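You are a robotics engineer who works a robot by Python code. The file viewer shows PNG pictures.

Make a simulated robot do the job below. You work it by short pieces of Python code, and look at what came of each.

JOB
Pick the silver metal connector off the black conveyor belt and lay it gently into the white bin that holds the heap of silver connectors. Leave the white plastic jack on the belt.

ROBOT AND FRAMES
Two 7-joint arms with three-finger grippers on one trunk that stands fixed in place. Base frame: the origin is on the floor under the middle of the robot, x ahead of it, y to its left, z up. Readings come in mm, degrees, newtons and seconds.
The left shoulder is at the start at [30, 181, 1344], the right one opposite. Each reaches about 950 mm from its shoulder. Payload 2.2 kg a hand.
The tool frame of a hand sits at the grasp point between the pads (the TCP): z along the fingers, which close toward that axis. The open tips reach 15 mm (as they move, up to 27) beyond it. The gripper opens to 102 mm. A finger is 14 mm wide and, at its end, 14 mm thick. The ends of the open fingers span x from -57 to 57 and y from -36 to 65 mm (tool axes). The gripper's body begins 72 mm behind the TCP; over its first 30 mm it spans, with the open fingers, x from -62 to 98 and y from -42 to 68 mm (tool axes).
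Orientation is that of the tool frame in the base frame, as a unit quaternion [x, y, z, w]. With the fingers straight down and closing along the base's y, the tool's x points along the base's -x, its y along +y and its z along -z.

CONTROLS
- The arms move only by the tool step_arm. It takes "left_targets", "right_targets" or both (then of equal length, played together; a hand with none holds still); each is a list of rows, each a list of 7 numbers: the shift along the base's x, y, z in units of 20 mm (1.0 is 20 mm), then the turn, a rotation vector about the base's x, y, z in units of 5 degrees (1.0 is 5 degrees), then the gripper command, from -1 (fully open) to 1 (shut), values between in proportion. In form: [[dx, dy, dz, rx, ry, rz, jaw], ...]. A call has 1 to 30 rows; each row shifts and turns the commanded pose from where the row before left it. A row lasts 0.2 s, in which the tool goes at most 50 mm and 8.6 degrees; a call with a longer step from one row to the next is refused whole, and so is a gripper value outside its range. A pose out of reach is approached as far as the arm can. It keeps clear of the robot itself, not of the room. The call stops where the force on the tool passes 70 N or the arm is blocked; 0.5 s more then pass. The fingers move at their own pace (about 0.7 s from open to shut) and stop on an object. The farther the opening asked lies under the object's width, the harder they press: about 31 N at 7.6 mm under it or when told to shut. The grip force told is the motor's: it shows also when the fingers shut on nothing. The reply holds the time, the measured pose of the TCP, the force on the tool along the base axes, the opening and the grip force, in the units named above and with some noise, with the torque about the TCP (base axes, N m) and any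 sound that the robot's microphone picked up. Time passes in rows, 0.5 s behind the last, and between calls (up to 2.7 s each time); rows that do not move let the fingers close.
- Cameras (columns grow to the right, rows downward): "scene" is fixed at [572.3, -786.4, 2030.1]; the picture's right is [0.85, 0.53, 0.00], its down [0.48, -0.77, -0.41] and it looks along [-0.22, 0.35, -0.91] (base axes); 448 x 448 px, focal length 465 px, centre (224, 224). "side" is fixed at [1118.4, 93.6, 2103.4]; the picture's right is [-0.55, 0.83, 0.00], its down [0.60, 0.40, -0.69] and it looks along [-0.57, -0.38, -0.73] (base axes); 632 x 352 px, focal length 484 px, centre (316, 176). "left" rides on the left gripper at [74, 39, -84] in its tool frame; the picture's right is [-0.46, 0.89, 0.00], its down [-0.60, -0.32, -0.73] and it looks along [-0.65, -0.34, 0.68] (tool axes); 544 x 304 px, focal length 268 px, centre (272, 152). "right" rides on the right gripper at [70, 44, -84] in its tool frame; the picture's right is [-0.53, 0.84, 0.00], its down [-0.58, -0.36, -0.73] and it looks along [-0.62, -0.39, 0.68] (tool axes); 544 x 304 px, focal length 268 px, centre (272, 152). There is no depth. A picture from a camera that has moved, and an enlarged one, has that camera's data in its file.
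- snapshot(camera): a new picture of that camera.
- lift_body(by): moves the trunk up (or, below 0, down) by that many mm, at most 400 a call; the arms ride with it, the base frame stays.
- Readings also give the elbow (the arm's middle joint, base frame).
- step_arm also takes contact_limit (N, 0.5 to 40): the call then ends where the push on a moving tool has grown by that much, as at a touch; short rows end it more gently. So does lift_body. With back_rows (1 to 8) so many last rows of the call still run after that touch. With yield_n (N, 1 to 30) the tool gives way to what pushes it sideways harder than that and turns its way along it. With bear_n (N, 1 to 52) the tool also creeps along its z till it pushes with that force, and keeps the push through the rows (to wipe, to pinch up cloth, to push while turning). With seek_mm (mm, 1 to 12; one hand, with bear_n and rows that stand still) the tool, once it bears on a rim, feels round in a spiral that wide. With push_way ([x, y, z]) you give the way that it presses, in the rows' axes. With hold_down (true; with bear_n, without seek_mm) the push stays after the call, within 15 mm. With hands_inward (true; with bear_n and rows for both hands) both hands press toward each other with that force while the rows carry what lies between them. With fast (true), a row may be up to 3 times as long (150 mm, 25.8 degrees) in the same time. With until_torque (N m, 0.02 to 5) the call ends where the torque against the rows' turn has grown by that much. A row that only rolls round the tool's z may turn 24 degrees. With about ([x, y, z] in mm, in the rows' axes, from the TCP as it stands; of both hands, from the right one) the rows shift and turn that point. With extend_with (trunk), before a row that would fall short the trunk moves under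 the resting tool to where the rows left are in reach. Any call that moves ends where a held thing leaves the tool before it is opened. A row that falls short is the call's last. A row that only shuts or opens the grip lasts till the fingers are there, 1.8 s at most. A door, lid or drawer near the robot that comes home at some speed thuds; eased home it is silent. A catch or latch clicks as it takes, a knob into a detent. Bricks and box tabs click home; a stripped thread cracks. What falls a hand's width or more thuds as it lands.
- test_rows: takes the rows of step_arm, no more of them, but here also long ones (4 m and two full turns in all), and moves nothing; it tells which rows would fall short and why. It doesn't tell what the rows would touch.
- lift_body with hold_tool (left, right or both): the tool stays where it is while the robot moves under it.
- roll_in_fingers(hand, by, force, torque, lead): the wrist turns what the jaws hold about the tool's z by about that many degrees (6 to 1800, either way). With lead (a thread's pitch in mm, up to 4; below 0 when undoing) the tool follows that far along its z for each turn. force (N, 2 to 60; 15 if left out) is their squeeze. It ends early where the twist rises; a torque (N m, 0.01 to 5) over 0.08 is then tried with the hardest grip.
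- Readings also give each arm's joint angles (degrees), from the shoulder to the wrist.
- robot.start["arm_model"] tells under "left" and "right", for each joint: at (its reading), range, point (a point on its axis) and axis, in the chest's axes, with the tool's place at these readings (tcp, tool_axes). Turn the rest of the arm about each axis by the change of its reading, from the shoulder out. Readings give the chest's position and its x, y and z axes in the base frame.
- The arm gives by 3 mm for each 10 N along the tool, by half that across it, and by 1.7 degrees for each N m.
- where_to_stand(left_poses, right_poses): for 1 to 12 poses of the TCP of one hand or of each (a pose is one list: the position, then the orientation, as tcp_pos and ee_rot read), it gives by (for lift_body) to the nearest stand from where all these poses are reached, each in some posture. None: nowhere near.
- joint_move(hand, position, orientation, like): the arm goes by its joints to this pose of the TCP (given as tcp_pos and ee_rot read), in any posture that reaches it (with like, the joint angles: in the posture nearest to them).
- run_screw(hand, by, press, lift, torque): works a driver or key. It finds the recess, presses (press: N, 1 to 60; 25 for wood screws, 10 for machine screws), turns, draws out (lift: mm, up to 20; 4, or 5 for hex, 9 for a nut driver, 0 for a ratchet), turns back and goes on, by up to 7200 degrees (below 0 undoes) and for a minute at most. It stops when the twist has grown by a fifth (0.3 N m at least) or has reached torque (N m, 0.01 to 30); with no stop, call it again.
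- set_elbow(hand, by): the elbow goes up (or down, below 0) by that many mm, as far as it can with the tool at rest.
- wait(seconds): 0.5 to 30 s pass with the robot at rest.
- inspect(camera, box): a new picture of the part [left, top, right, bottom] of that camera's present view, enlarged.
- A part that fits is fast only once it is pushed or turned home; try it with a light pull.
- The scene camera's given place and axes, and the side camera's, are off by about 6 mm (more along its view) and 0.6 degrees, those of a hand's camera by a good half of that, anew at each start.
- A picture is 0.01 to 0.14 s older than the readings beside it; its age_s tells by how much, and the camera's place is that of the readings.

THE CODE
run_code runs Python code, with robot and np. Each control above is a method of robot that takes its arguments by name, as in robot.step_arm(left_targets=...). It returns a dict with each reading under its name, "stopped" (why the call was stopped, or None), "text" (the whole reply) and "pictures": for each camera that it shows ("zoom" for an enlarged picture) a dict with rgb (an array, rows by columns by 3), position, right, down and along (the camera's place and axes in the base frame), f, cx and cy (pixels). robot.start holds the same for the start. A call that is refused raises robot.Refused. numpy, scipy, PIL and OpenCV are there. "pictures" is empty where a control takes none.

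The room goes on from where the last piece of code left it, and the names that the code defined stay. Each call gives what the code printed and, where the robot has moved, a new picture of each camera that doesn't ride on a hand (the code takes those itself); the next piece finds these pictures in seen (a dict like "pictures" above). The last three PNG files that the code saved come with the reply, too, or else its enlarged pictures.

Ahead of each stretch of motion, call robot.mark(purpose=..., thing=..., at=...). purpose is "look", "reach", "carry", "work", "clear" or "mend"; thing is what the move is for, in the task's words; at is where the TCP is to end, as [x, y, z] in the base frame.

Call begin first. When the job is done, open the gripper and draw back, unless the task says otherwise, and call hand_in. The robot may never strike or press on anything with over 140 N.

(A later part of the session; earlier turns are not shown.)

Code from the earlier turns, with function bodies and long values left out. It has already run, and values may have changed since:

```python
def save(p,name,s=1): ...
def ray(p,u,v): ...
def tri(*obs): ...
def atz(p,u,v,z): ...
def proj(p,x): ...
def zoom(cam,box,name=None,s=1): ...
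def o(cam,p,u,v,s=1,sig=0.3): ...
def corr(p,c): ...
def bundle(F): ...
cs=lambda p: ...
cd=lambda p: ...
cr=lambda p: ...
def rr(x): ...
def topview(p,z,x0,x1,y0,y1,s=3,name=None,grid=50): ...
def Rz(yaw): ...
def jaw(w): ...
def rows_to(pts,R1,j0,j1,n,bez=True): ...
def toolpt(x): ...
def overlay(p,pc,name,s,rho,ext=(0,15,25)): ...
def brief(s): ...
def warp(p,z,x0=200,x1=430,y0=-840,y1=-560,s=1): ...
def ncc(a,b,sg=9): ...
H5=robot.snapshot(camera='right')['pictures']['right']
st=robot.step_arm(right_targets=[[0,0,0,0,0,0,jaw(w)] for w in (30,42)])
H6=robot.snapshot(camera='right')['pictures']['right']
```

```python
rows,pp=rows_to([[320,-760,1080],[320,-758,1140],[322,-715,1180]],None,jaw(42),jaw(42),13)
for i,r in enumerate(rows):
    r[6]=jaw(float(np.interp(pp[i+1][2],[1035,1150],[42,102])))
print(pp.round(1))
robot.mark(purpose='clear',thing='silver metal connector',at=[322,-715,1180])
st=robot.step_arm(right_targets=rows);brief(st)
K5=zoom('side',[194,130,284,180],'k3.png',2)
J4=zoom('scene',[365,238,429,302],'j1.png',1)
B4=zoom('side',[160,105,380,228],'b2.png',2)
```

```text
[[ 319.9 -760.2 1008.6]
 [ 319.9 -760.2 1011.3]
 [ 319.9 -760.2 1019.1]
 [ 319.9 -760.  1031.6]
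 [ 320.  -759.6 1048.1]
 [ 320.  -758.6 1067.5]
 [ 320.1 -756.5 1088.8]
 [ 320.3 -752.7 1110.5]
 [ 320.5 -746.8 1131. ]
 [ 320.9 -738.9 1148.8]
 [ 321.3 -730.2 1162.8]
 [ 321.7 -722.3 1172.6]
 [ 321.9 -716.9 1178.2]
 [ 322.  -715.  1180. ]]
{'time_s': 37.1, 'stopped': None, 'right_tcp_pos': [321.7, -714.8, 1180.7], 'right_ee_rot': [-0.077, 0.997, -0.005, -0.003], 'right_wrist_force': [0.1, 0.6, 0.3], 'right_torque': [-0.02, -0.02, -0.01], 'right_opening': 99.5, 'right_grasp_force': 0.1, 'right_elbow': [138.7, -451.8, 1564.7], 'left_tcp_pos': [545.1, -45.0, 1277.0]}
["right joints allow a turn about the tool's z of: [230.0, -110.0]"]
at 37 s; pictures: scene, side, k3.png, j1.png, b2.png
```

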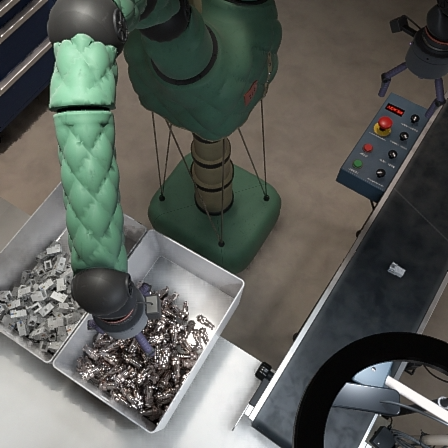

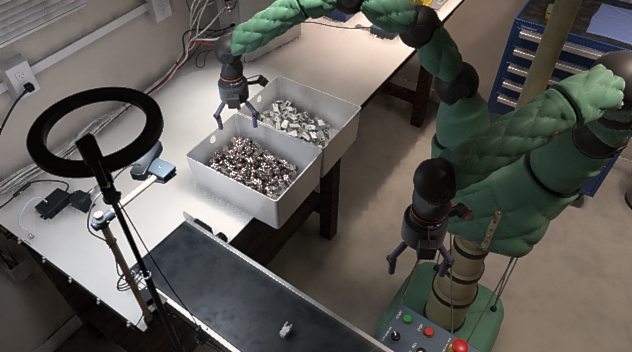

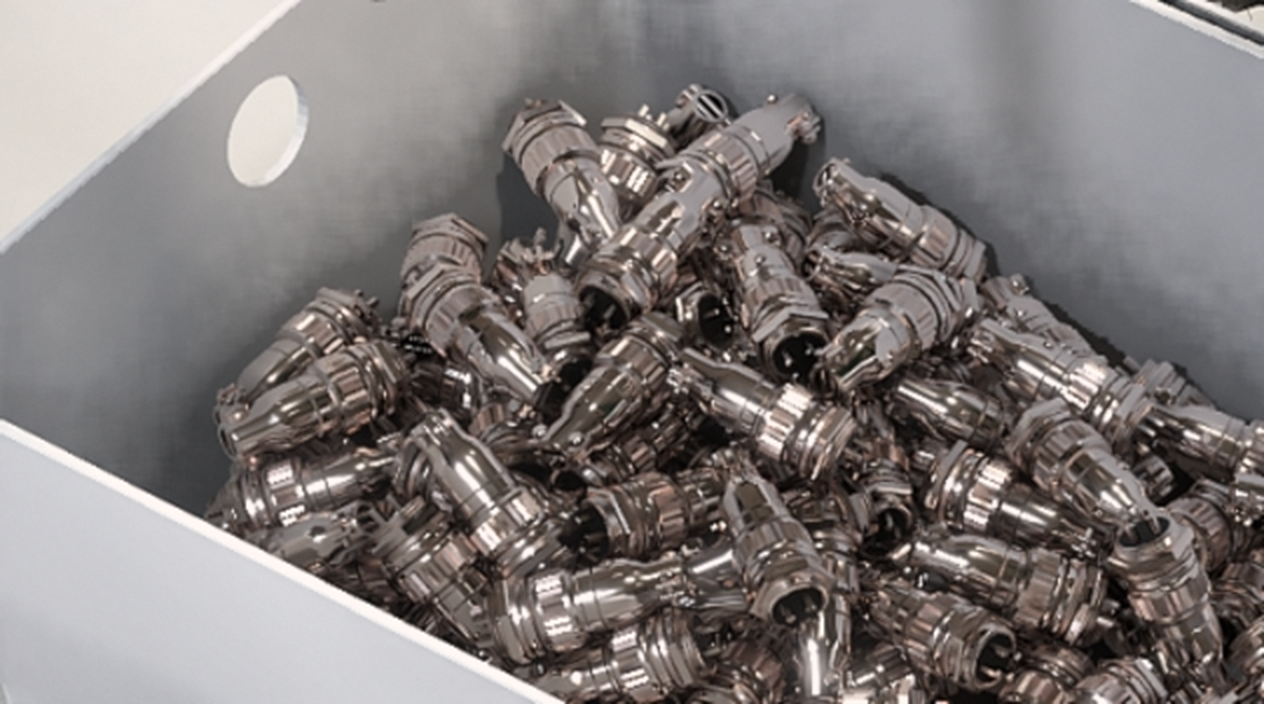

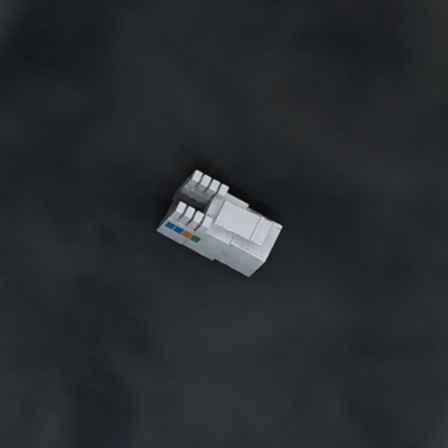

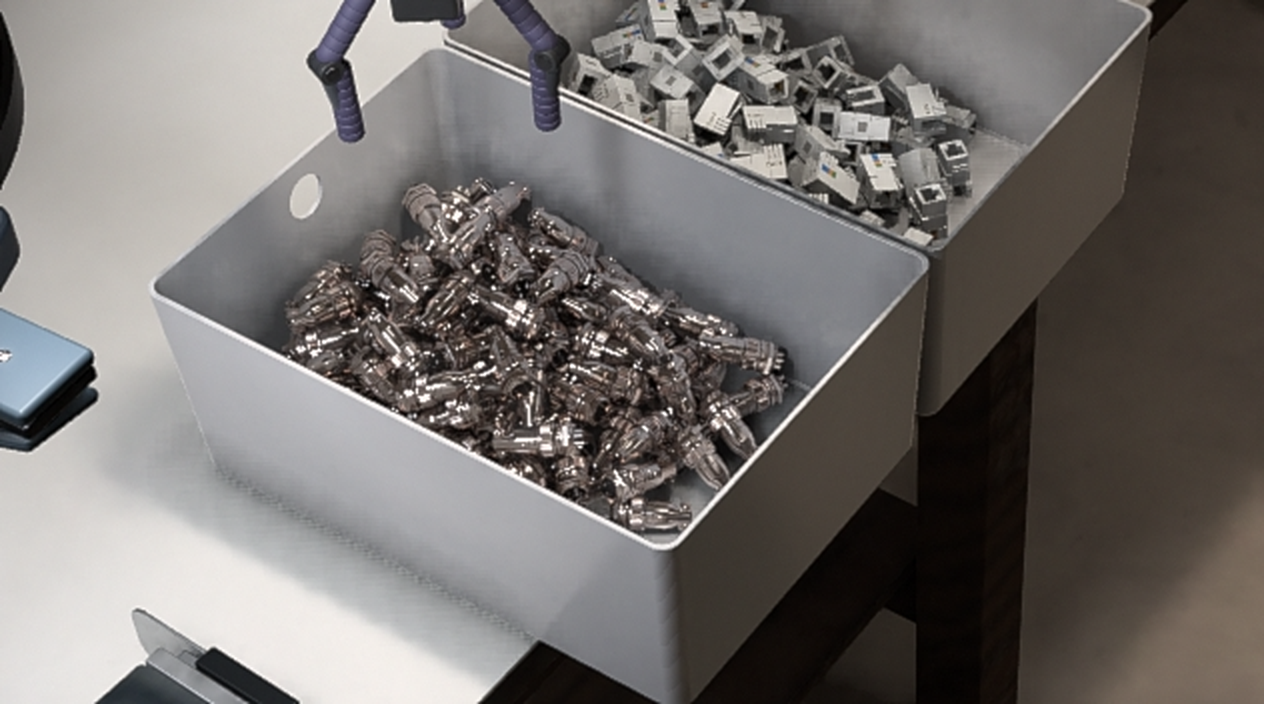

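```python
K6=zoom('side',[194,130,284,180],'k3.png',2)
K7=zoom('scene',[95,319,185,409],'k2.png',2)
```

```text
at 37 s; pictures: k3.png, k2.png
```

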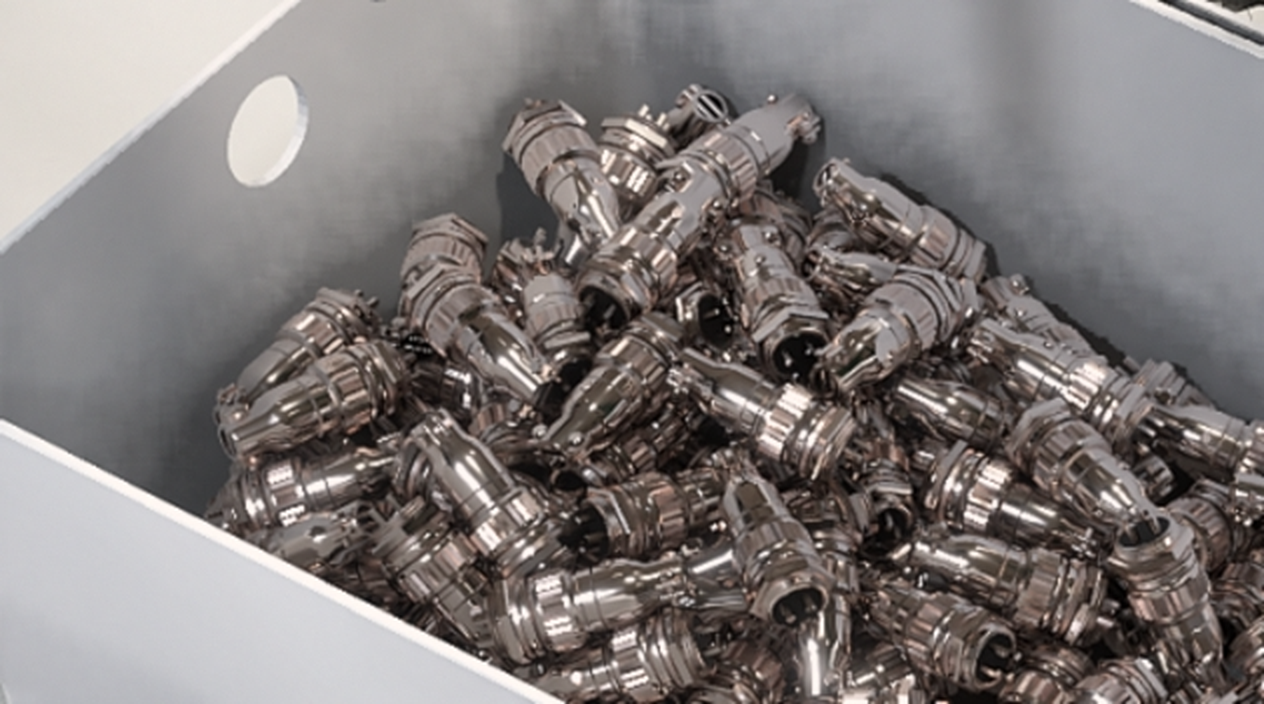

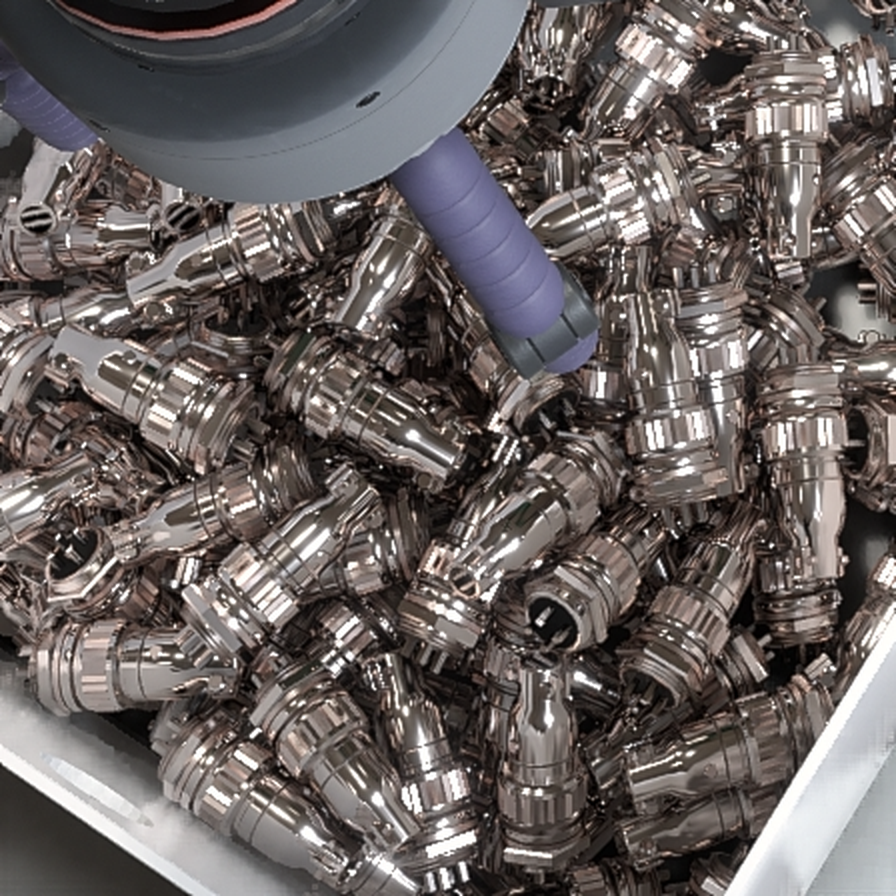

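Request:
hand_in()

```text
Handed in.
```

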